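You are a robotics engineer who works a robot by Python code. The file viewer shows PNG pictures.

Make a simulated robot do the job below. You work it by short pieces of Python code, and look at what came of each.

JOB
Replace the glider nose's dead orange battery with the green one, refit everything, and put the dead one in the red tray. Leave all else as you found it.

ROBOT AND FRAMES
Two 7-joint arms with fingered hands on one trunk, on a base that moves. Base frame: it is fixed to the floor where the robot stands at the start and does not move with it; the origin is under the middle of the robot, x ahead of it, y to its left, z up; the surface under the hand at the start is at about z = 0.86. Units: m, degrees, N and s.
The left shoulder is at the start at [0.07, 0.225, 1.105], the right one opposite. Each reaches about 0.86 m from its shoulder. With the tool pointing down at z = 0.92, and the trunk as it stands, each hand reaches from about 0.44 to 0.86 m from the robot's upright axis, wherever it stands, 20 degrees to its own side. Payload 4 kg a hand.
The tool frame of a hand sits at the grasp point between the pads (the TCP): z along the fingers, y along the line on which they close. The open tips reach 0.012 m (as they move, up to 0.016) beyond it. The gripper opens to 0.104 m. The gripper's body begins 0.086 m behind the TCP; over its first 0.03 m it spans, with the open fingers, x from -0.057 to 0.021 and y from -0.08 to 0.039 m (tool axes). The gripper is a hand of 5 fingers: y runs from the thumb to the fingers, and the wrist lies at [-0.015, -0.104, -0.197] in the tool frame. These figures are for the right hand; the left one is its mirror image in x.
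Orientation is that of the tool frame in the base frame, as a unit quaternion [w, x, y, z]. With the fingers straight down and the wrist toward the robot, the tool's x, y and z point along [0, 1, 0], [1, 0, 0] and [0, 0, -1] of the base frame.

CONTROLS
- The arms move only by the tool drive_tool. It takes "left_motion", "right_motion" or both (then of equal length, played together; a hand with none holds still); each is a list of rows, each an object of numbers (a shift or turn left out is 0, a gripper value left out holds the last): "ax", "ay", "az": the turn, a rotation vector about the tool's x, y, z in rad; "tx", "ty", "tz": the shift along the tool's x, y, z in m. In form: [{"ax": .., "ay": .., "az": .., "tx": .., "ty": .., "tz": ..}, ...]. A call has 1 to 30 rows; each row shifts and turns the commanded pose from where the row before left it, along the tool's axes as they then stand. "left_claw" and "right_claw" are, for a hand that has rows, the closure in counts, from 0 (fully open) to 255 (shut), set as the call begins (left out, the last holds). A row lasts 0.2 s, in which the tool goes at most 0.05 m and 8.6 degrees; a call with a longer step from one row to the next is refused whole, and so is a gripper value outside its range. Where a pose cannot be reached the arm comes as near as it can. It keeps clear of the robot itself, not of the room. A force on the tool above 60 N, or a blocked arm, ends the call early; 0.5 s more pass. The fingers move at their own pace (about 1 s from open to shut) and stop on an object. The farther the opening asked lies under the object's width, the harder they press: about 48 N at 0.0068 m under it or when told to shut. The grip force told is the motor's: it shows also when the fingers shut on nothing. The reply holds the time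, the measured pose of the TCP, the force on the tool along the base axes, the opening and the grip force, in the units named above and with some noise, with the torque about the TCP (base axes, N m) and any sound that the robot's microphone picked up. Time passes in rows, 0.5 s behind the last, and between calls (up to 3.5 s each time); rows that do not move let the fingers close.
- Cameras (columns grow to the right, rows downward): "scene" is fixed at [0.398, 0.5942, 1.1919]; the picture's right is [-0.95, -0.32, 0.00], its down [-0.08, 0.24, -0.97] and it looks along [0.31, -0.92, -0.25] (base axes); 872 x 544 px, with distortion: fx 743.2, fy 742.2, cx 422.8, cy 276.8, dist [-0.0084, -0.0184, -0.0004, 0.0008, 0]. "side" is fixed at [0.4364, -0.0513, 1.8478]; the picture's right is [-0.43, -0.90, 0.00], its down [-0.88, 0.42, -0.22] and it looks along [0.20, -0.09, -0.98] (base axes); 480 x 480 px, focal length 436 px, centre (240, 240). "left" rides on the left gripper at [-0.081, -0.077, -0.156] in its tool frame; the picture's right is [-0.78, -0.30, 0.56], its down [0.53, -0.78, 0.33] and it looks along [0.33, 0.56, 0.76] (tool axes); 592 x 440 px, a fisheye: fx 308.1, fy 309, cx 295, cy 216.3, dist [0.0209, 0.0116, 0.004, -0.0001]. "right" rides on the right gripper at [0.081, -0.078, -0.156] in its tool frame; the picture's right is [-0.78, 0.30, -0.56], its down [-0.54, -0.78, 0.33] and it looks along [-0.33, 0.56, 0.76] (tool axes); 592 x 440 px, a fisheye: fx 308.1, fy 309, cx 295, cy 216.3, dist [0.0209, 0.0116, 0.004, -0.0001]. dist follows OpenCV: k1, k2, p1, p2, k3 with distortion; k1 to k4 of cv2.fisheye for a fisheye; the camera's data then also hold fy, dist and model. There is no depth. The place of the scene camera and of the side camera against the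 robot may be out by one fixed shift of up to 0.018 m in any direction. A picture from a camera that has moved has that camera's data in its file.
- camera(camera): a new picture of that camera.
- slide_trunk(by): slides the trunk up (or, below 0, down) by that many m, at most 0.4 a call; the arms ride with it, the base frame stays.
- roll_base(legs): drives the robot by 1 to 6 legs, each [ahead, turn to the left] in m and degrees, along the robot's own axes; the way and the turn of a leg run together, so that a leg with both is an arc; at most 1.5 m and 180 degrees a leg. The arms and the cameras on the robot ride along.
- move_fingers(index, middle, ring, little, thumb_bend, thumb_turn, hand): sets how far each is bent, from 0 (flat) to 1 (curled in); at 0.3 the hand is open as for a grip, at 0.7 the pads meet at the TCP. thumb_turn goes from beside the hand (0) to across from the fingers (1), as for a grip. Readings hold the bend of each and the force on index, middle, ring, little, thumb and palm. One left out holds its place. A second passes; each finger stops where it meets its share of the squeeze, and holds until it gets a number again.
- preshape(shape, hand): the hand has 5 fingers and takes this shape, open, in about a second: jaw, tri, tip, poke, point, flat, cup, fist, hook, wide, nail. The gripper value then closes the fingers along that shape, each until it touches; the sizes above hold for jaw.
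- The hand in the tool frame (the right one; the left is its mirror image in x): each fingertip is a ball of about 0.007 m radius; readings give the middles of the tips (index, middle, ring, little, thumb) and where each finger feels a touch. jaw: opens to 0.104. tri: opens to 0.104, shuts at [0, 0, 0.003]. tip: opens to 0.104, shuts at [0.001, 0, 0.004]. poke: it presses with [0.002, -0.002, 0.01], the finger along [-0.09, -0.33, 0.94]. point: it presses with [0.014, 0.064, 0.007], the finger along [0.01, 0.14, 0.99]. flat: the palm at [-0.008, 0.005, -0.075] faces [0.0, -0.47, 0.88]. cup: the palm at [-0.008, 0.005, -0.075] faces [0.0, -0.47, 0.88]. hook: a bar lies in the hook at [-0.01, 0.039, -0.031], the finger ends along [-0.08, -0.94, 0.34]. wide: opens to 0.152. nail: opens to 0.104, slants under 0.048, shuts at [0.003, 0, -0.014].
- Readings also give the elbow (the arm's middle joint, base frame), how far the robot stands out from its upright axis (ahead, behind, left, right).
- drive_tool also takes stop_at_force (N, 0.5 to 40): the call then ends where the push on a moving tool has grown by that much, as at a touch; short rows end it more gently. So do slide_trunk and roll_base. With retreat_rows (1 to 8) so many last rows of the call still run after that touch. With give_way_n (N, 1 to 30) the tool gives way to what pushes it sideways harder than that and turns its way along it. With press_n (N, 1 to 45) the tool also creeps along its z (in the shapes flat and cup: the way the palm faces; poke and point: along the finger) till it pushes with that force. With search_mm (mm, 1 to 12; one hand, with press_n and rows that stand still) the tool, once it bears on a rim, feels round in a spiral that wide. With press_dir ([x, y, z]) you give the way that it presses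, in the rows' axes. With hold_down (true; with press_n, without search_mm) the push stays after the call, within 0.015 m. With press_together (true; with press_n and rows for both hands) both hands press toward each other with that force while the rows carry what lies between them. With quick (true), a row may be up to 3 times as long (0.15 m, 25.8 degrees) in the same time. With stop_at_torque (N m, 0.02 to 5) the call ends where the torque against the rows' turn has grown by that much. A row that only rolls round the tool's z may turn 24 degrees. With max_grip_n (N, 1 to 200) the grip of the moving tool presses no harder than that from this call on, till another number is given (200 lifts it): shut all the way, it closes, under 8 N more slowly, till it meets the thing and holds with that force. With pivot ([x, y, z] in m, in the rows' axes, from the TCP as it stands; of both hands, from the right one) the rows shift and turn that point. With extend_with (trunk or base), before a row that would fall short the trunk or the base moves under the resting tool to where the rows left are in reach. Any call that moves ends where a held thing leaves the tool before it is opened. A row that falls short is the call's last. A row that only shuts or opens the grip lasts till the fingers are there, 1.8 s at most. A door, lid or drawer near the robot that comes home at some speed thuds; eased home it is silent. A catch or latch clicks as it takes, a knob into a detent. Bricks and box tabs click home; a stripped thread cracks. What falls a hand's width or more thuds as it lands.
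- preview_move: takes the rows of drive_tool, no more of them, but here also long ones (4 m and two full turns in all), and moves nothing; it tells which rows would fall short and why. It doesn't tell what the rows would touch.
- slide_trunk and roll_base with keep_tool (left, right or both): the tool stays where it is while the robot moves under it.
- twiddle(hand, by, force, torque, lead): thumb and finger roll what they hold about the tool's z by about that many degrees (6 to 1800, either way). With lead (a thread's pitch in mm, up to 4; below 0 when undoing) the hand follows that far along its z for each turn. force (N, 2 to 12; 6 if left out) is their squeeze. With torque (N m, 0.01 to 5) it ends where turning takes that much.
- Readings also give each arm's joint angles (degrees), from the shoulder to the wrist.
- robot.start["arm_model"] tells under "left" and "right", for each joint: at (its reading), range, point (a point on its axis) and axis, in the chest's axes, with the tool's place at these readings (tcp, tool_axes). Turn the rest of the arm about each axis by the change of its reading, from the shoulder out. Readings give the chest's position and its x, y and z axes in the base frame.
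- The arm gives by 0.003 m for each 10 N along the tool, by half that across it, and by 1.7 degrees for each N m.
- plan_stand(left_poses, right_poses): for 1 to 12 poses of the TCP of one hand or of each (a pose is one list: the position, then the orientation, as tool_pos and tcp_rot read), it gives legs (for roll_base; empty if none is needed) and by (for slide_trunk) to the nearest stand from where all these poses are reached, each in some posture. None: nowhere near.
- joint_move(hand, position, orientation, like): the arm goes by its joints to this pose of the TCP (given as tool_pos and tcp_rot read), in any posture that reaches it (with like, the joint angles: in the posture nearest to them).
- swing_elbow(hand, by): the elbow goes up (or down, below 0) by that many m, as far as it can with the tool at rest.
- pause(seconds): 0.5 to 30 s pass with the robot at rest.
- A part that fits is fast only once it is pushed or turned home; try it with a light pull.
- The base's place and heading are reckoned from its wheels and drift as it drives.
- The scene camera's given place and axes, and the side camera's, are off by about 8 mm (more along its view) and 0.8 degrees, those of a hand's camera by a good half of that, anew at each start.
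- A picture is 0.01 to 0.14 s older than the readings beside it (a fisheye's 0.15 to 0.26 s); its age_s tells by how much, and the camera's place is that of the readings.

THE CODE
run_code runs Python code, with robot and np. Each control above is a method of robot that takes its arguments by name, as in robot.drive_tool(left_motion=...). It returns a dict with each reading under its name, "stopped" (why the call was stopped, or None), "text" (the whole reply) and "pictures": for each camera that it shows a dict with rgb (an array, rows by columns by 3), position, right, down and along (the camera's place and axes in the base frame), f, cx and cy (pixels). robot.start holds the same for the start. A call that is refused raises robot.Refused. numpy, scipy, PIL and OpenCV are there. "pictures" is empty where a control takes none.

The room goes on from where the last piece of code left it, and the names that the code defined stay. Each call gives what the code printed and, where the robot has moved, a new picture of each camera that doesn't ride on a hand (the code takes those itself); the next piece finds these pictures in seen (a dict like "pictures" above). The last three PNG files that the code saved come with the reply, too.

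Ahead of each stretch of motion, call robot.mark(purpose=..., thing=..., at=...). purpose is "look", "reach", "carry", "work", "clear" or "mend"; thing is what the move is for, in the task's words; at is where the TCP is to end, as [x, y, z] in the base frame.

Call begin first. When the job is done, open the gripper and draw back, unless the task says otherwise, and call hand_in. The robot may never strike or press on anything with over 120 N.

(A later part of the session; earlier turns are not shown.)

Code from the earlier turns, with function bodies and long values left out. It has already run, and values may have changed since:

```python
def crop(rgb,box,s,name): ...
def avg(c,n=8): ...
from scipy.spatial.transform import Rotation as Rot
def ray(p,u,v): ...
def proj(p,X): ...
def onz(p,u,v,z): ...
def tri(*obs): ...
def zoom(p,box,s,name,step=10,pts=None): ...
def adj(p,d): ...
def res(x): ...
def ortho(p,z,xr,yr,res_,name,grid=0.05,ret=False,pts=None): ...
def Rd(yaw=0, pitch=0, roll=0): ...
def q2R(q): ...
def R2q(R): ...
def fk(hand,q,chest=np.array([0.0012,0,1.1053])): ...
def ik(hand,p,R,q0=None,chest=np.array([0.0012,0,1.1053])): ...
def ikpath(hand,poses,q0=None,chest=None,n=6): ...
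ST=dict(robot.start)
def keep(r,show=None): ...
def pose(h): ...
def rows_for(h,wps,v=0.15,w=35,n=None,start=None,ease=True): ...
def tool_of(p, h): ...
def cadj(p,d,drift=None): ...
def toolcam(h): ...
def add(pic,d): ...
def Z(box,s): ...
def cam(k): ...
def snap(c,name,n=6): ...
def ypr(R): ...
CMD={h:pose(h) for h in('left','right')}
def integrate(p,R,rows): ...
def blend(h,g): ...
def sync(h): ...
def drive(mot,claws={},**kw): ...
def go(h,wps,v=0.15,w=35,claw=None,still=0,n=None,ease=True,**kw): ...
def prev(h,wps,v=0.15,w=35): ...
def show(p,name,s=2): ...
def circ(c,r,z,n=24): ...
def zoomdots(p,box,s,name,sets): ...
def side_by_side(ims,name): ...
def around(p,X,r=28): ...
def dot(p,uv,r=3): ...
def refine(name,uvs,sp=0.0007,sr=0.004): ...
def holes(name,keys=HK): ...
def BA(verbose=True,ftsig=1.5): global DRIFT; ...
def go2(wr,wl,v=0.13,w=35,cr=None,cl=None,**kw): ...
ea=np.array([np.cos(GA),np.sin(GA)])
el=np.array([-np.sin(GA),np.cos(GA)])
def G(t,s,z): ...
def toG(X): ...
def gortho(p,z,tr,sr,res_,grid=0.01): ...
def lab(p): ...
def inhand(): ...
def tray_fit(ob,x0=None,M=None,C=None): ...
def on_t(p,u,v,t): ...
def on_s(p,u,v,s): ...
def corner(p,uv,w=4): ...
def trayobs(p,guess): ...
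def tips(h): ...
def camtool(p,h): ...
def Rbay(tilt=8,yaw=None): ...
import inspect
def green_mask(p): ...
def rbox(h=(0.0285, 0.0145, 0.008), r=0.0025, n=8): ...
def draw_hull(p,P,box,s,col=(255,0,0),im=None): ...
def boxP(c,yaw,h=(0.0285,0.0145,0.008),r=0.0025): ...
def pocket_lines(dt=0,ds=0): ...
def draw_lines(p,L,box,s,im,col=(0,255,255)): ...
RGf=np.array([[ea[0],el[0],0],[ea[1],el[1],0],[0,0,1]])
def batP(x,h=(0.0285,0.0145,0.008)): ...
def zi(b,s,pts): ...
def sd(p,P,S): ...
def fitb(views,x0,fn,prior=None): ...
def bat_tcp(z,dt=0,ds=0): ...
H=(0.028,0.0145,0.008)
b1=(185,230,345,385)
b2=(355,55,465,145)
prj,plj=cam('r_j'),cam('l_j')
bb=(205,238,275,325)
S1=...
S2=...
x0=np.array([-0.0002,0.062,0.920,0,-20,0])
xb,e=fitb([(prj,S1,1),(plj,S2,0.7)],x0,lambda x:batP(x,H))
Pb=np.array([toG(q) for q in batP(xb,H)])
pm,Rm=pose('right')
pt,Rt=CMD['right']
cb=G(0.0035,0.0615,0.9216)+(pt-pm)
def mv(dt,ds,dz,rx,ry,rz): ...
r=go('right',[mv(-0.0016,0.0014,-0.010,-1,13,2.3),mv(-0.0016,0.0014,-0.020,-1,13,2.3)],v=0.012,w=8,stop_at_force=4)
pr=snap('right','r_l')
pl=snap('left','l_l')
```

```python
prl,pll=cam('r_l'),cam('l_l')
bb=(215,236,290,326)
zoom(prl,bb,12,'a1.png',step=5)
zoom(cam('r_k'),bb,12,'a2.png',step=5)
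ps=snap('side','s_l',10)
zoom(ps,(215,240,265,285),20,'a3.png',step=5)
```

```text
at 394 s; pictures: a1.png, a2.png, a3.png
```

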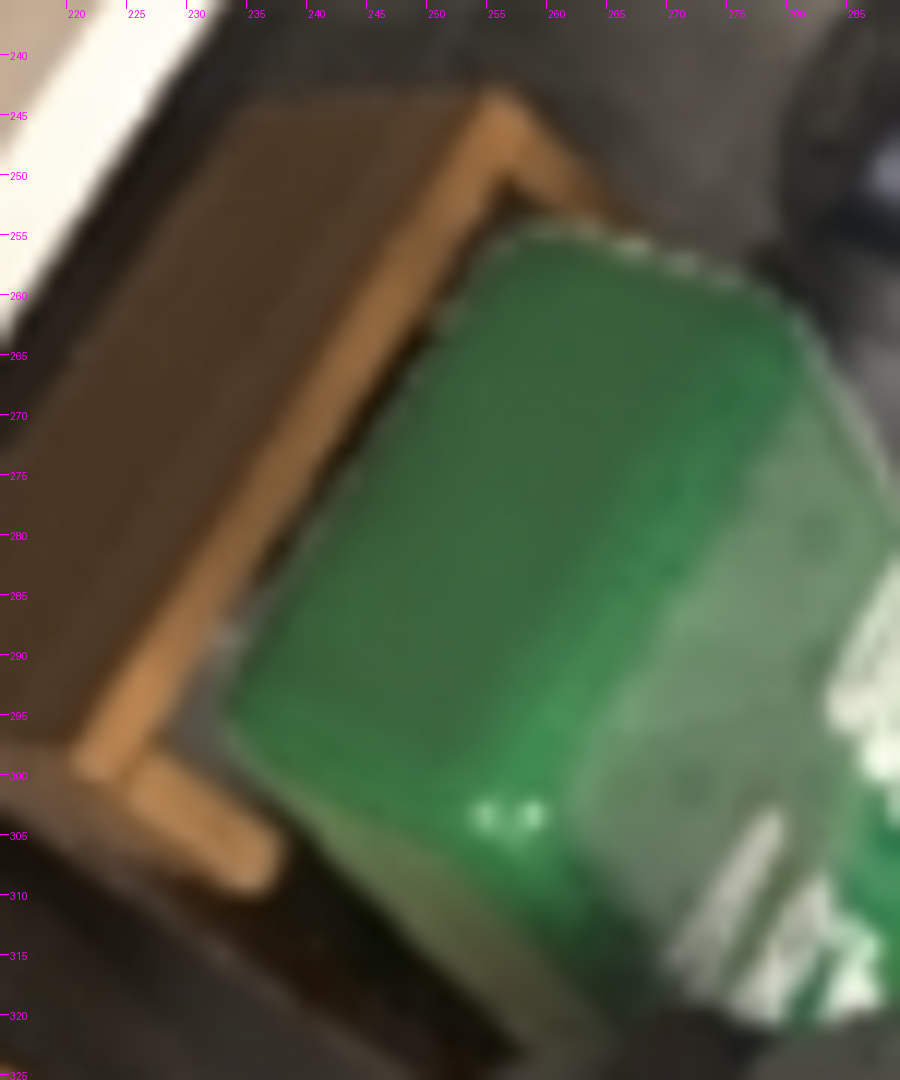

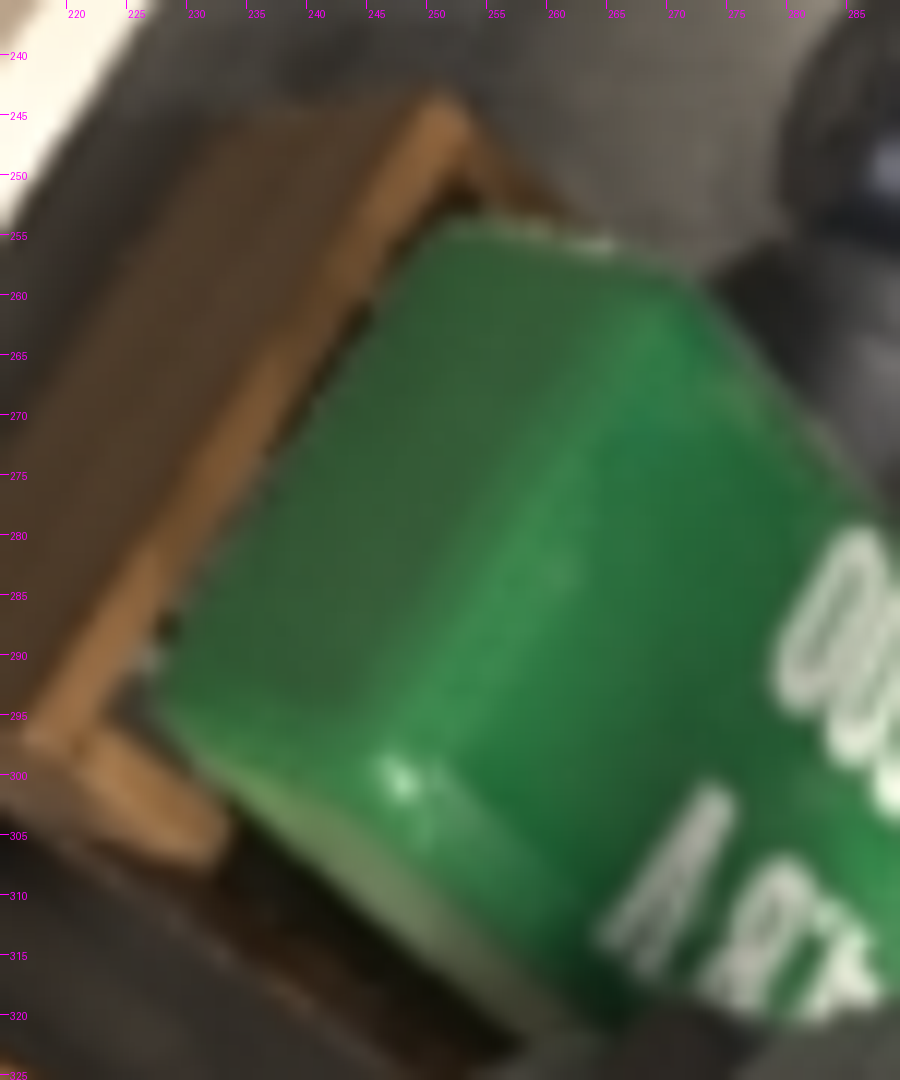

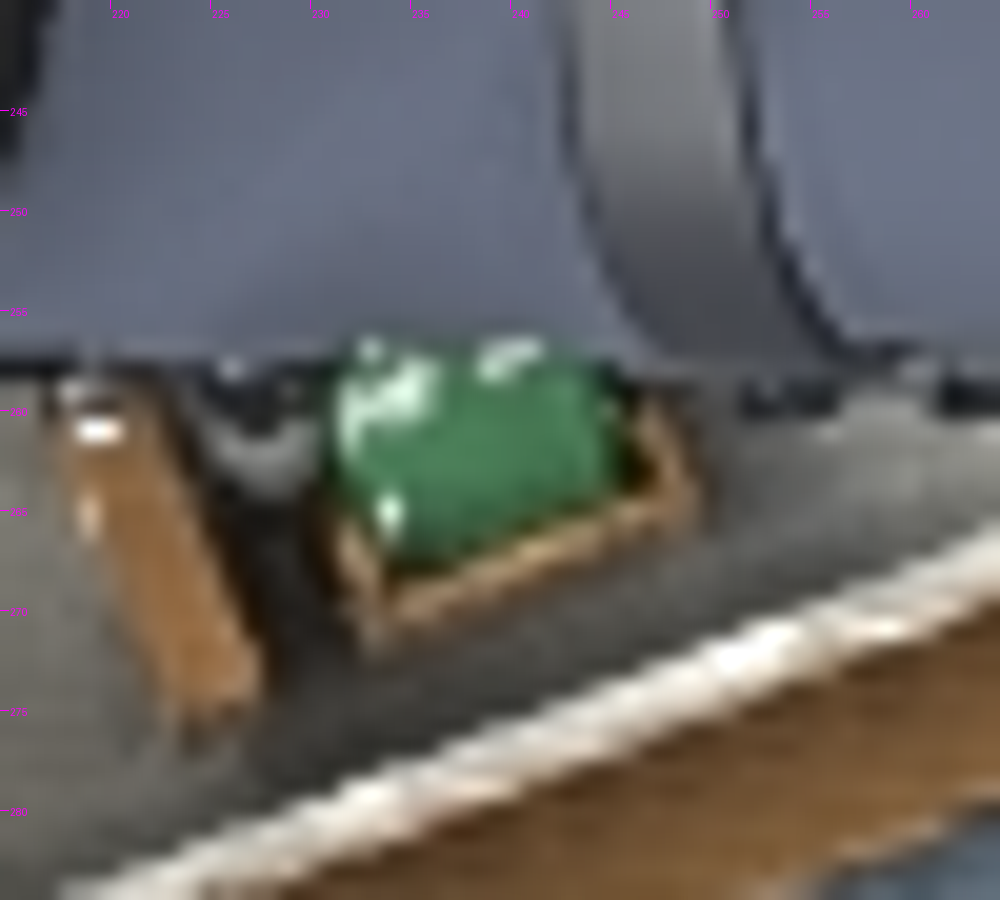

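```python
for nm,pp,pts in [('l',prl,[(512,178),(160,745),(283,838),(497,88),(70,765)]),('k',cam('r_k'),[(463,172),(105,712),(232,808),(440,92),(20,735)])]:
    for uv in zi(bb,12,pts): print(nm,np.round(toG(onz(pp,uv,0.919)),4))
S1=zi(bb,12,[(550,222),(650,243),(770,285),(840,390),(895,470),(490,260),(400,400),(300,560),(230,690),(228,730),(300,818),(400,925),(500,1030)])
S2=zi(b2,10,[(350,85),(450,128),(600,190),(760,275),(215,270),(225,350),(600,545),(640,582)])+[2.4,-0.2]
x0=np.array([0.002,0.063,0.913,0,-22,0])
for HH in [(0.028,0.0145,0.008),(0.028,0.015,0.008),(0.0285,0.015,0.0075)]:
    xb,e=fitb([(prl,S1,1),(pll,S2,0.6)],x0,lambda x:batP(x,HH));print(np.round(xb[:3],4),np.round(xb[3:],1),e)
    Rb_=Rot.from_rotvec(np.radians(xb[3:])).as_matrix()
    for sx in(1,-1):
        print('  ',[np.round(xb[:3]+Rb_@(np.array(HH)*[sx,sy,-1]),4).tolist() for sy in(-1,1)])
draw_lines(prl,pocket_lines(),b1,7,draw_hull(prl,batP(xb,HH),b1,7)).save('a2.png')
draw_lines(pll,pocket_lines(),b2,10,draw_hull(pll,batP(xb,HH),b2,10)).save('a3.png')
```

```text
Traceback (most recent call last):
  File "code96", line 2, in <module>
    for uv in zi(bb,12,pts): print(nm,np.round(toG(onz(pp,uv,0.919)),4))
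                                                   ~~~^^^^^^^^^^^^^
TypeError: onz() missing 1 required positional argument: 'z'
at 394 s; pictures: none, as the robot has not moved
```

```python
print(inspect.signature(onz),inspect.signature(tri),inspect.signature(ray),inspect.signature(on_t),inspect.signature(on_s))
for nm,pp,pts in [('l',prl,[(512,178),(160,745),(283,838),(497,88),(70,765)]),('k',cam('r_k'),[(463,172),(105,712),(232,808),(440,92),(20,735)])]:
    for uv in zi(bb,12,pts): print(nm,np.round(toG(onz(pp,uv[0],uv[1],0.919)),4))
S1=zi(bb,12,[(550,222),(650,243),(770,285),(840,390),(895,470),(490,260),(400,400),(300,560),(230,690),(228,730),(300,818),(400,925),(500,1030)])
S2=zi(b2,10,[(350,85),(450,128),(600,190),(760,275),(215,270),(225,350),(600,545),(640,582)])+[2.4,-0.2]
x0=np.array([0.002,0.063,0.913,0,-22,0])
for HH in [(0.028,0.0145,0.008),(0.028,0.015,0.008),(0.0285,0.015,0.0075)]:
    xb,e=fitb([(prl,S1,1),(pll,S2,0.6)],x0,lambda x:batP(x,HH));print(np.round(xb[:3],4),np.round(xb[3:],1),e)
    Rb_=Rot.from_rotvec(np.radians(xb[3:])).as_matrix()
    for sx in(1,-1):
        print('  ',[np.round(xb[:3]+Rb_@(np.array(HH)*[sx,sy,-1]),4).tolist() for sy in(-1,1)])
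draw_lines(prl,pocket_lines(),b1,7,draw_hull(prl,batP(xb,HH),b1,7)).save('a2.png')
draw_lines(pll,pocket_lines(),b2,10,draw_hull(pll,batP(xb,HH),b2,10)).save('a3.png')
```

```text
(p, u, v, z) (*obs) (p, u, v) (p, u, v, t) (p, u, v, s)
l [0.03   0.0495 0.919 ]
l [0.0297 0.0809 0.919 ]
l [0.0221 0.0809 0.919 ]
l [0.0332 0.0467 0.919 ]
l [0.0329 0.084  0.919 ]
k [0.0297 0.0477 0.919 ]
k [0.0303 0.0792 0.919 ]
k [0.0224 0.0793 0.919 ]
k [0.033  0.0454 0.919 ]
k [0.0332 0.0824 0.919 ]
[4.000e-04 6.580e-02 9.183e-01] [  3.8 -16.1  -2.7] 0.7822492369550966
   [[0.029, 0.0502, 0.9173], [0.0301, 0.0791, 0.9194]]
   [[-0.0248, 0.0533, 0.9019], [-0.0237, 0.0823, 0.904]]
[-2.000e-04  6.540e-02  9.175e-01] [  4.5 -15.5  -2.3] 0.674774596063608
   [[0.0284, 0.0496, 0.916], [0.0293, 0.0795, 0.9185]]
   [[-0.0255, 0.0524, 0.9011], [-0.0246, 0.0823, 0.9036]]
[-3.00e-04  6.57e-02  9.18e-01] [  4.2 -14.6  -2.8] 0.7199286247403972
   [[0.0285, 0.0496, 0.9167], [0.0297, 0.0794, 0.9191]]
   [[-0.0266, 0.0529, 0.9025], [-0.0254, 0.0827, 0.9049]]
at 394 s; pictures: a2.png, a3.png
```

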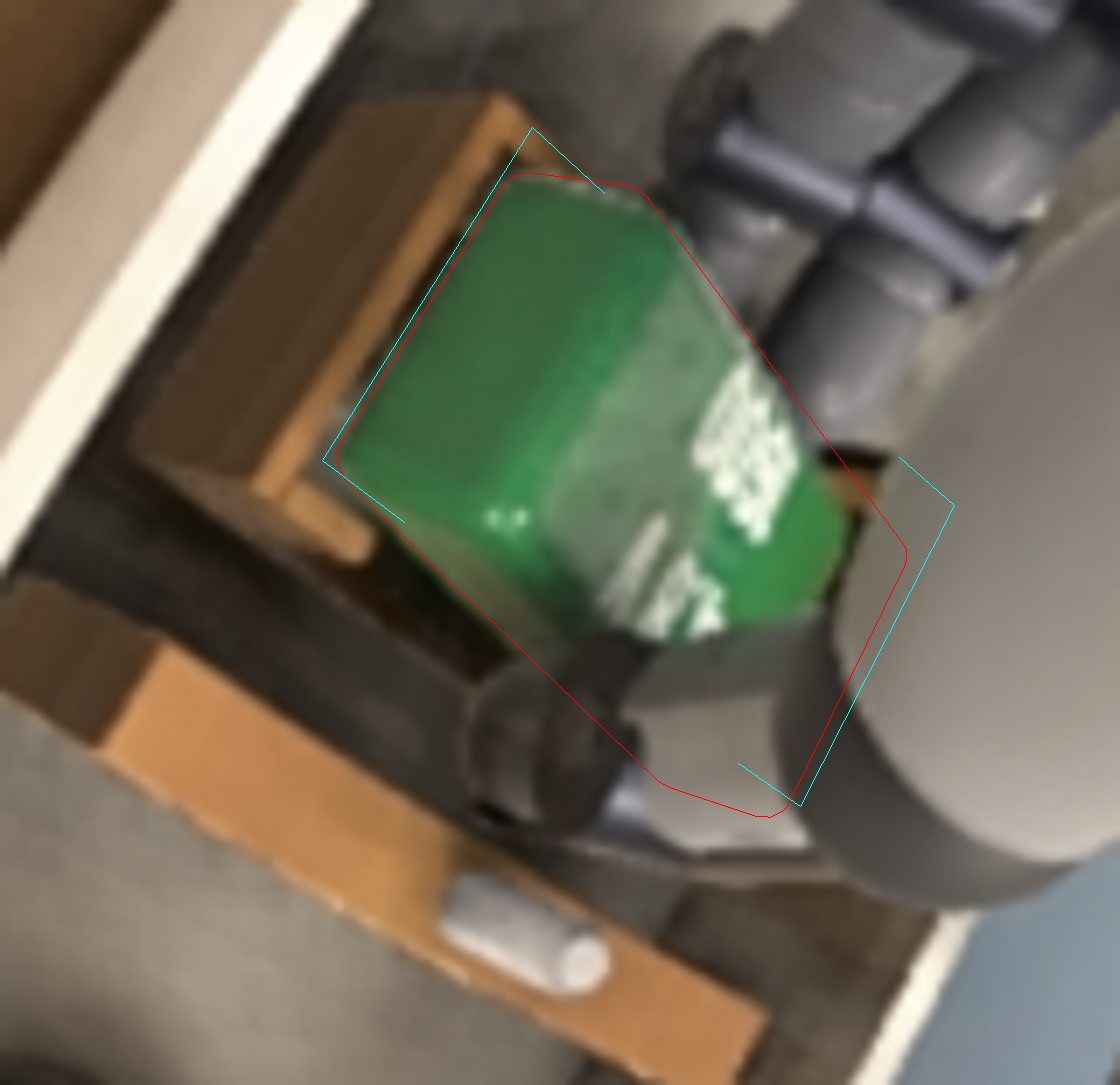

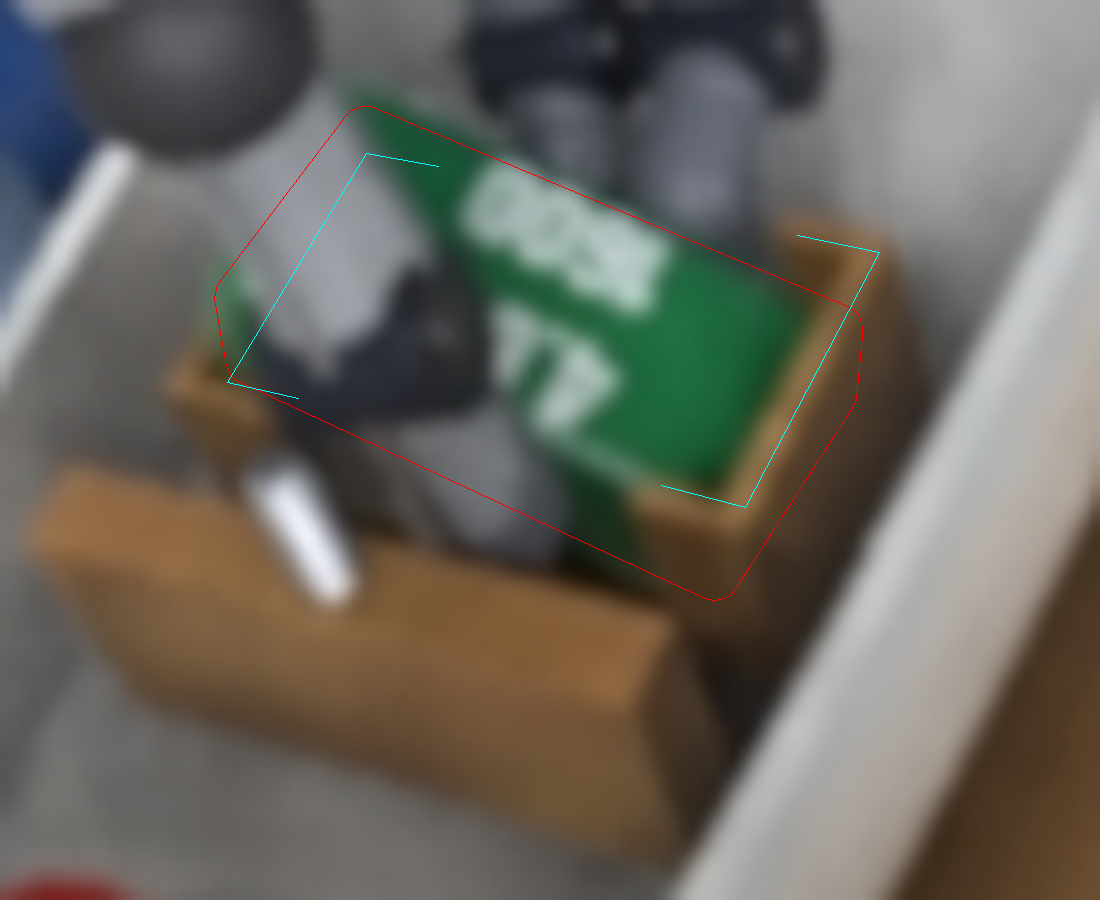

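```python
def shifted(p,d):
    q=dict(p);q['position']=np.array(p['position'])+d;return q
print(prl.keys())
prl2=shifted(prl,-np.r_[0.0007*ea+0.0022*el,0])
print(toG(onz(prl2,*zi(bb,12,[(512,178)])[0],0.919)))
S1b=np.vstack([S1,zi(b1,7,[(820,472),(843,515),(822,590)])])
for HH in [(0.028,0.0145,0.008),(0.028,0.015,0.008),(0.0285,0.015,0.0075),(0.0285,0.015,0.008),(0.0285,0.0145,0.0085)]:
    xb,e=fitb([(prl2,S1b,1),(pll,S2,0.6)],x0,lambda x:batP(x,HH));print(HH,np.round(xb[:3],4),np.round(xb[3:],1),round(e,2))
    Rb_=Rot.from_rotvec(np.radians(xb[3:])).as_matrix();print('   width axis',np.round(np.degrees(Rb_[:,1]),1))
    for sx in(1,-1):
        print('  ',[np.round(xb[:3]+Rb_@(np.array(HH)*[sx,sy,-1]),4).tolist() for sy in(-1,1)])
HH=(0.028,0.015,0.008);xb,e=fitb([(prl2,S1b,1),(pll,S2,0.6)],x0,lambda x:batP(x,HH))
draw_lines(prl2,pocket_lines(),b1,7,draw_hull(prl2,batP(xb,HH),b1,7)).save('a2.png')
draw_lines(pll,pocket_lines(),b2,10,draw_hull(pll,batP(xb,HH),b2,10)).save('a3.png')
print(ST['right_touch'])
```

```text
dict_keys(['position', 'right', 'down', 'along', 'f', 'cx', 'cy', 'fy', 'dist', 'model', 'age_s', 'rgb'])
[0.0293 0.0473 0.919 ]
(0.028, 0.0145, 0.008) [0.0013 0.0634 0.9166] [  2.4 -24.6  -1.1] 0.4
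   width axis [ 0.6 57.2  2.6]
   [[0.0299, 0.0485, 0.9203], [0.0302, 0.0774, 0.9216]]
   [[-0.021, 0.05, 0.8971], [-0.0207, 0.079, 0.8984]]
(0.028, 0.015, 0.008) [2.000e-04 6.300e-02 9.149e-01] [  3.6 -23.8  -1.3] 0.41
   width axis [ 0.5 57.2  3.8]
   [[0.0289, 0.0475, 0.9179], [0.0291, 0.0774, 0.9199]]
   [[-0.0224, 0.0494, 0.8954], [-0.0221, 0.0794, 0.8974]]
(0.0285, 0.015, 0.0075) [3.000e-04 6.310e-02 9.154e-01] [  2.8 -23.6  -1.3] 0.43
   width axis [ 0.7 57.2  3. ]
   [[0.0292, 0.0475, 0.9191], [0.0296, 0.0775, 0.9207]]
   [[-0.023, 0.0493, 0.8963], [-0.0226, 0.0793, 0.8979]]
(0.0285, 0.015, 0.008) [-2.000e-04  6.290e-02  9.146e-01] [  3.3 -24.4  -1. ] 0.42
   width axis [ 0.3 57.2  3.4]
   [[0.029, 0.0475, 0.9182], [0.0291, 0.0775, 0.9199]]
   [[-0.0229, 0.0491, 0.8946], [-0.0228, 0.0791, 0.8964]]
(0.0285, 0.0145, 0.0085) [5.000e-04 6.310e-02 9.154e-01] [  2.6 -25.9  -0.6] 0.4
   width axis [ 0.  57.2  2.7]
   [[0.0298, 0.0484, 0.9196], [0.0298, 0.0773, 0.9209]]
   [[-0.0215, 0.0496, 0.8947], [-0.0214, 0.0785, 0.896]]
[[0.006, -0.005, 0.0022], [-0.01, -0.007, -0.0012], None, None, [-0.0012, -0.0366, -0.002]]
at 394 s; pictures: a2.png, a3.png
```

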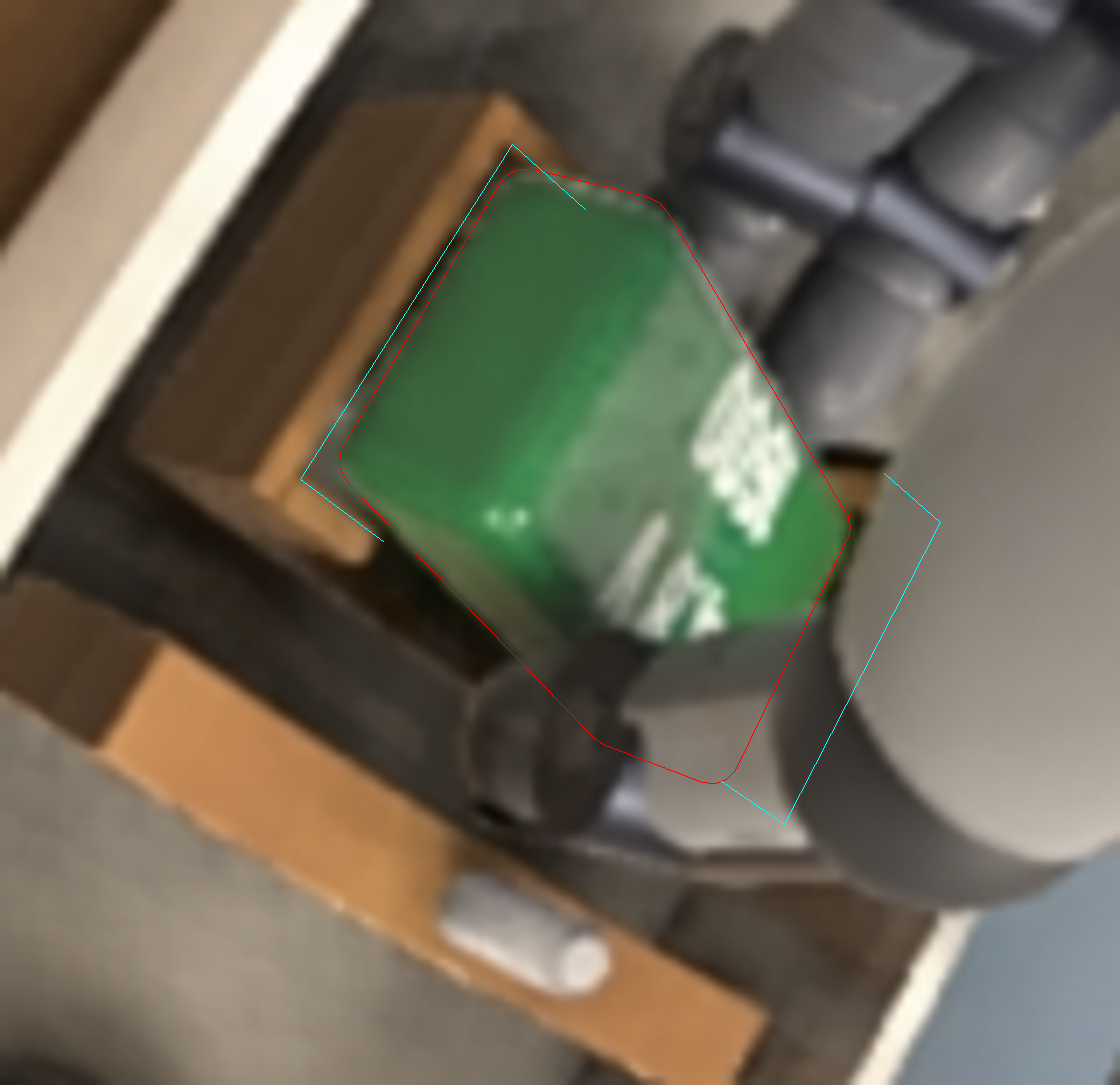

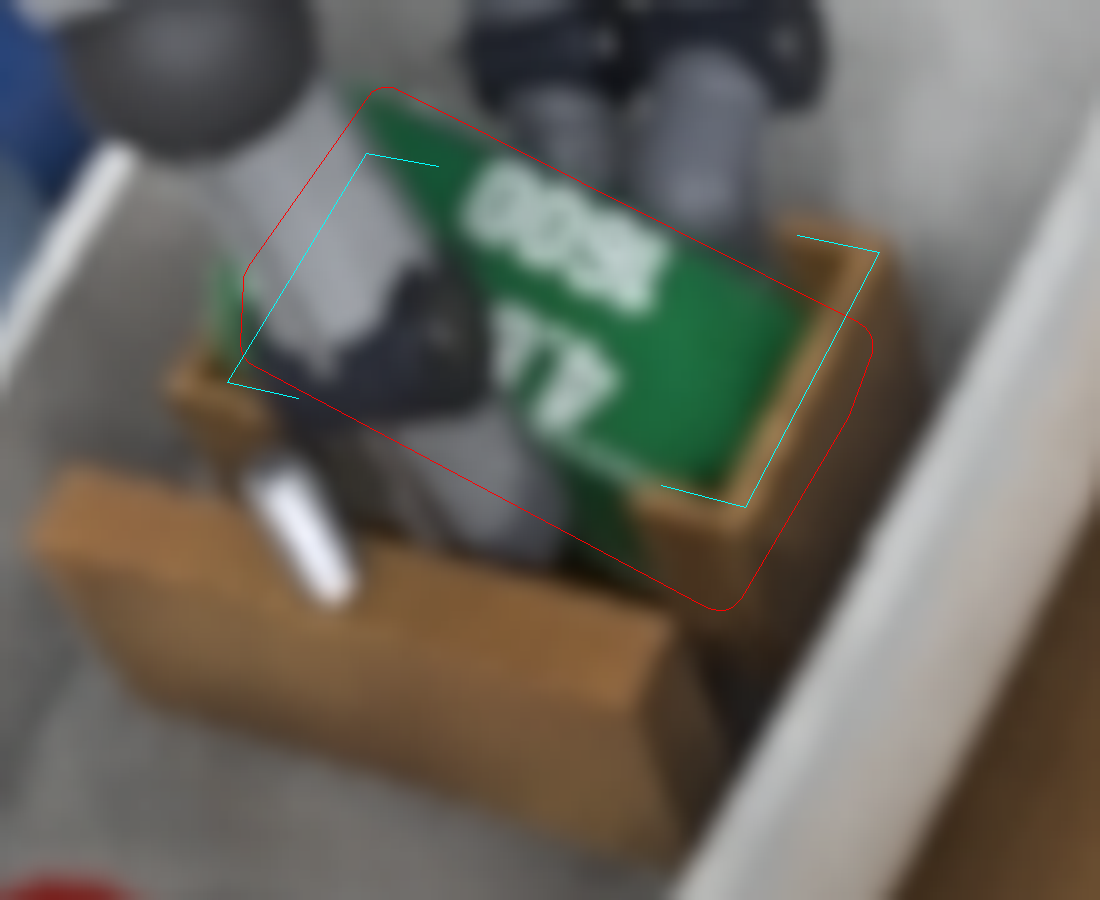

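```python
pm,Rm=pose('right');pt,Rt=CMD['right'];print(toG(pm),toG(pt))
ptrue=pm-np.r_[0.0007*ea+0.0022*el,0]
cb=G(0.0002,0.063,0.915)+(pt-ptrue)
robot.mark(purpose='mend',thing='green battery, tilted in the pocket',at=[float(x) for x in mv(-0.003,-0.003,0.012,-3,-8,0.5)[0]])
r=go('right',[mv(0,0,0.010,-2,0,0.5),mv(-0.0003,0,0.023,-3,0,0.5),mv(-0.0035,-0.003,0.028,-3,0,0.5)],v=0.025,w=10)
pr=snap('right','r_m');pl=snap('left','l_m')
print(toG(pose('right')[0]),r['right_fingertips'],r['right_touch'])
b2=(355,35,465,135)
draw_lines(pr,pocket_lines(),b1,7,draw_hull(pr,batP(np.array([-0.0033,0.060,0.943,0.5,-24,-0.5]),HH),b1,7)).save('a1.png');zoom(pl,b2,10,'a2.png')
```

```text
[0.0011 0.043  0.9124] [0.0011 0.0431 0.9117]
t=395.8 right pos [0.5929, -0.1499, 0.9423] ypr [-86.5, -5.7, -11.0] F [0.5, 1.8, -1.0] Tq [-0.03, -0.01, -0.01] w 0.0281 g 4.5 ff [1.3, 2.2, 0.0, 0.1, 4.9, 0.0]
   > right joints allow a turn about the tool's z of: [230.0, -130.0]
[-0.0016  0.0396  0.9423] [[0.0066, 0.0006, 0.002], [-0.0106, -0.002, -0.001], [-0.0249, -0.0064, -0.0551], [-0.0371, -0.008, -0.0622], [0.0003, -0.0423, 0.004]] [[0.0052, -0.0053, 0.002], [-0.0092, -0.0068, -0.0006], None, None, [-0.0013, -0.0363, 0.002]]
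at 396 s; pictures: scene, side, a1.png, a2.png
```

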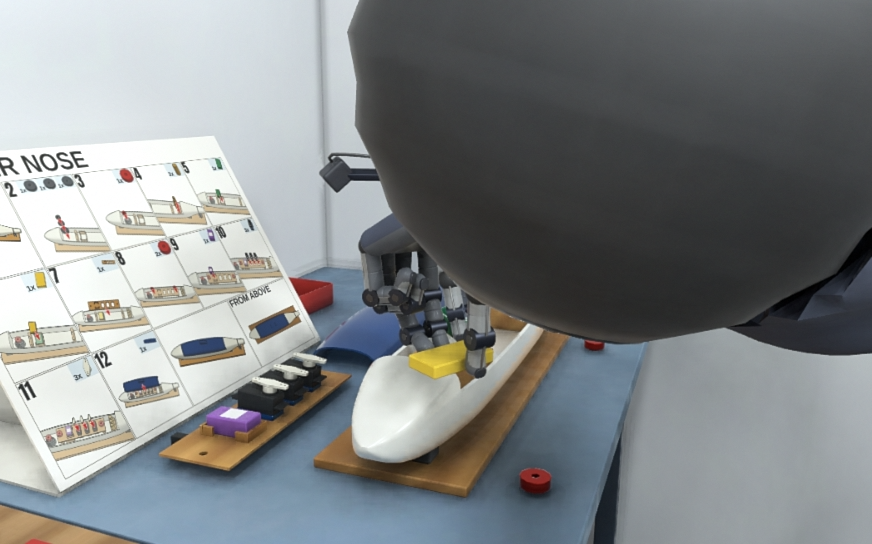

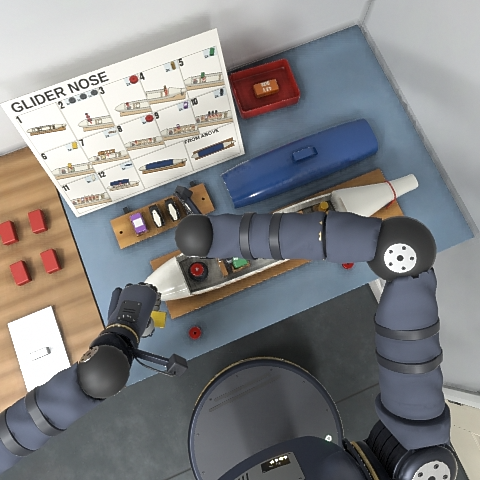

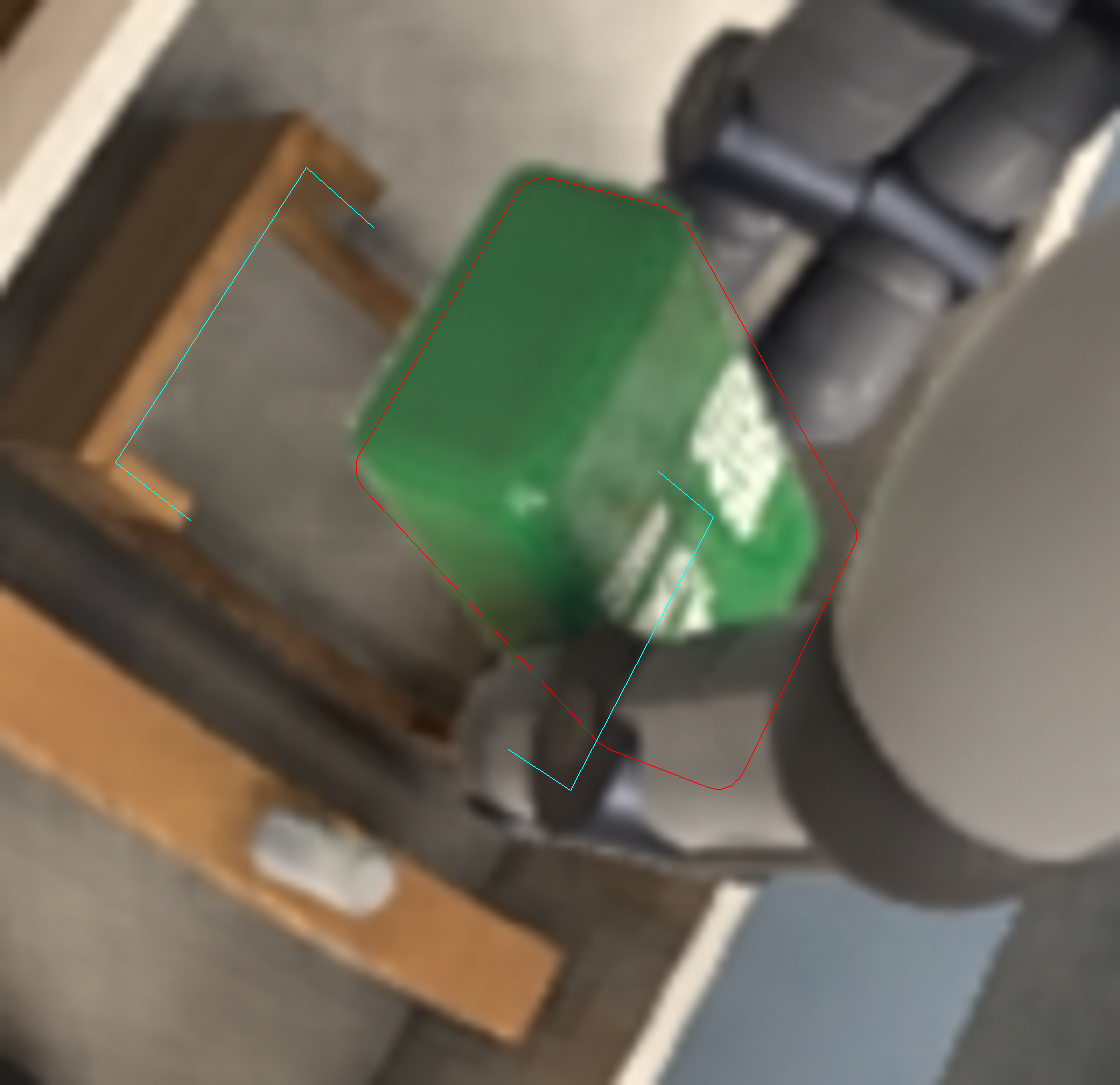

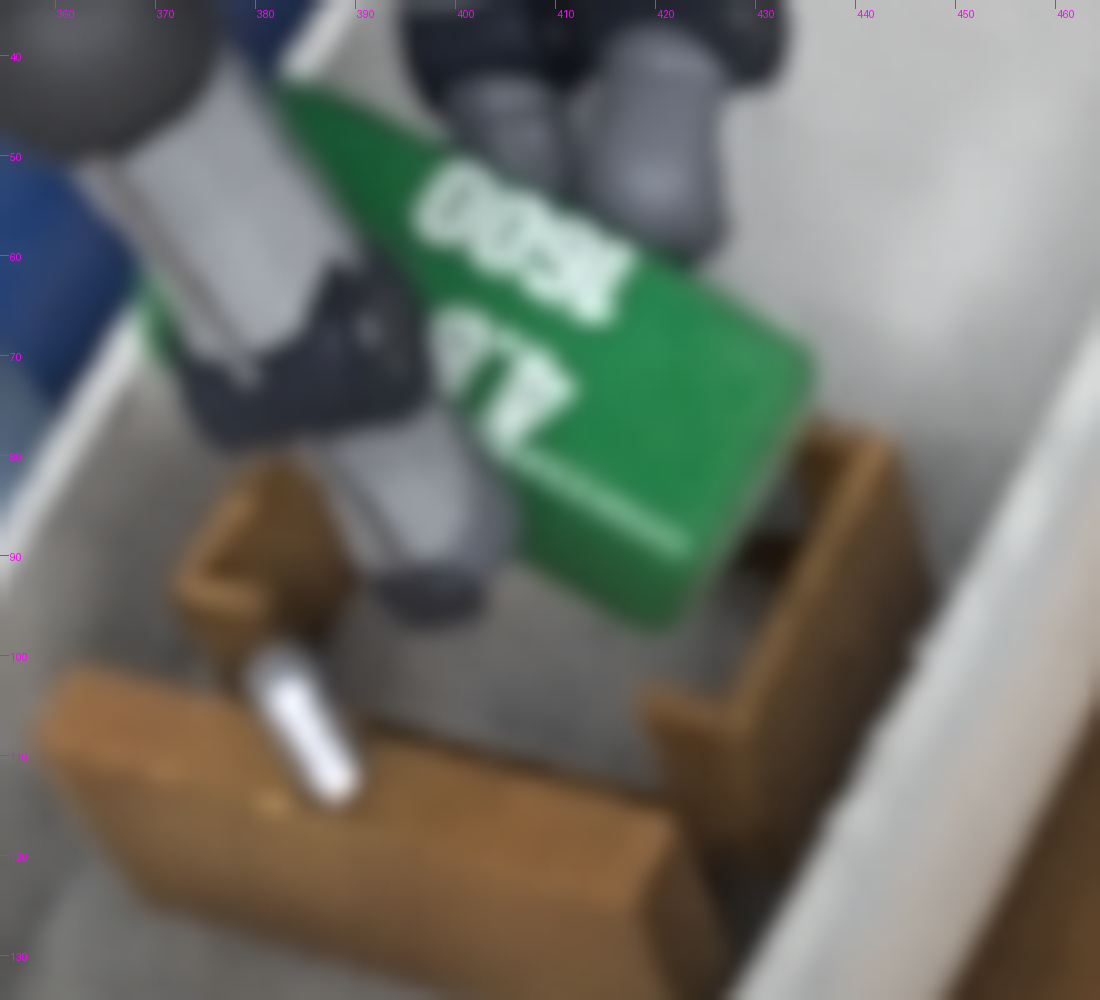

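```python
prm,plm=cam('r_m'),cam('l_m')
def align(p,b,s,pts):
    # pts: rear-far inner, front-far inner, rear-far outer, front-far outer (None to skip)
    ref=[(0.0291,0.0472),(0.0291,0.0788),(0.0323,0.0443),(0.0323,0.0818)];d=[]
    for q,rf in zip(pts,ref):
        if q is not None: d.append(G(*rf,0.919)-onz(p,*zi(b,s,[q])[0],0.919))
    d=np.mean(d,0);print('shift t,s',round(d[:2]@ea,4),round(d[:2]@el,4));return shifted(p,d),d
prm2,dsh=align(prm,b1,7,[None,(132,455),(303,112),(78,457)])
S1=zi(b1,7,[(535,160),(600,170),(660,190),(700,250),(760,365),(815,500),(818,550),(792,600),(495,185),(430,295),(355,410),(352,450),(420,550),(490,635)])
S2=zi(b2,10,[(300,75),(400,115),(560,200),(720,283),(805,345),(812,385),(750,495),(690,610),(655,632),(590,608),(530,570),(140,310),(155,370)])+[2.4,-0.2]
HH=(0.0285,0.015,0.008)
def corners(xb):
    Rb_=Rot.from_rotvec(np.radians(xb[3:])).as_matrix();print(np.round(xb[:3],4),np.round(xb[3:],1),'width axis',np.round(np.degrees(Rb_[:,1]),1))
    for sx in(1,-1): print('  ',[np.round(xb[:3]+Rb_@(np.array(HH)*[sx,sy,-1]),4).tolist() for sy in(-1,1)])
xb,e=fitb([(prm2,S1,1),(plm,S2,0.7)],np.array([-0.003,0.06,0.943,0,-27,0]),lambda x:batP(x,HH));corners(xb);print(e)
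print(toG(pose('right')[0]+dsh),toG(CMD['right'][0]))
draw_lines(prm2,pocket_lines(),b1,7,draw_hull(prm2,batP(xb,HH),b1,7)).save('a2.png')
```

```text
shift t,s 0.0003 0.0012
[-0.0013  0.0608  0.9414] [  1.3 -26.6  -2.1] width axis [ 1.8 57.2  1.8]
   [[0.0272, 0.0447, 0.9466], [0.0282, 0.0747, 0.9475]]
   [[-0.0237, 0.0471, 0.9211], [-0.0228, 0.0771, 0.922]]
0.35180332017429
[-0.0013  0.0408  0.9423] [-0.002   0.0398  0.9414]
at 396 s; pictures: a2.png
```

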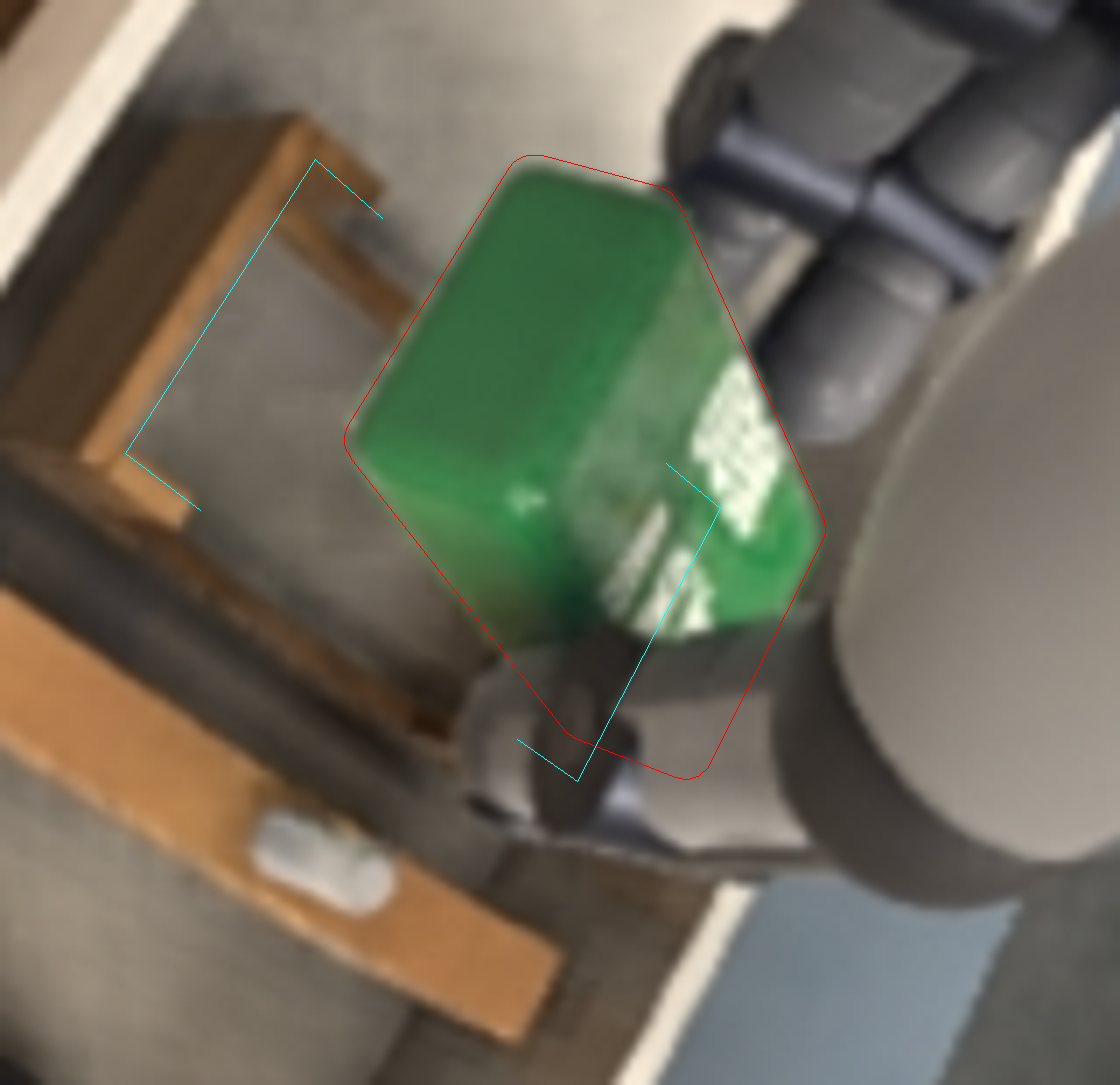

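```python
pt,Rt=CMD['right'];ptrue=pose('right')[0]+dsh
cb=G(*xb[:3])+(pt-ptrue)
r=go('right',[mv(-0.002,-0.003,0.001,-1,0,1.5),mv(-0.002,-0.003,-0.006,-1,-2,1.5),mv(-0.002,-0.003,-0.016,-1,-8,1.5)],v=0.012,w=10,stop_at_force=3.5)
pr=snap('right','r_n');pl=snap('left','l_n')
print(toG(pose('right')[0]),r['right_fingertips'],r['right_touch'])
draw_lines(pr,pocket_lines(),b1,7,draw_hull(pr,batP(np.array([-0.0033,0.058,0.927,0,0,0]),HH),b1,7)).save('a1.png');zoom(pl,b2,10,'a2.png')
```

```text
STOPPED: stopped in row 7 (right hand): the force on the tool changed by as much as was asked; the commanded pose now lies on the row's line, as far along as the tool got
t=397.7 right pos [0.5907, -0.1525, 0.9379] ypr [-84.7, -4.1, -8.4] F [0.8, 2.1, 0.0] Tq [0.04, 0.03, -0.05] w 0.0285 g 6.2 ff [1.1, 3.6, 0.1, 0.0, 6.7, 0.1]
   > right joints allow a turn about the tool's z of: [230.0, -130.0]
   > stopped in row 7 (right hand): the force on the tool changed by as much as was asked; the commanded pose now lies on the row's line, as far along as the tool got
[-0.0037  0.0369  0.9379] [[0.0061, -0.0013, 0.001], [-0.0089, -0.0048, -0.0025], [-0.0249, -0.0064, -0.0551], [-0.0371, -0.008, -0.0622], [-0.0012, -0.0447, 0.0031]] [[0.0057, -0.0078, -0.0002], [-0.0049, -0.0088, 0.0043], None, None, [-0.0021, -0.039, 0.0037]]
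at 398 s; pictures: scene, side, a1.png, a2.png
```

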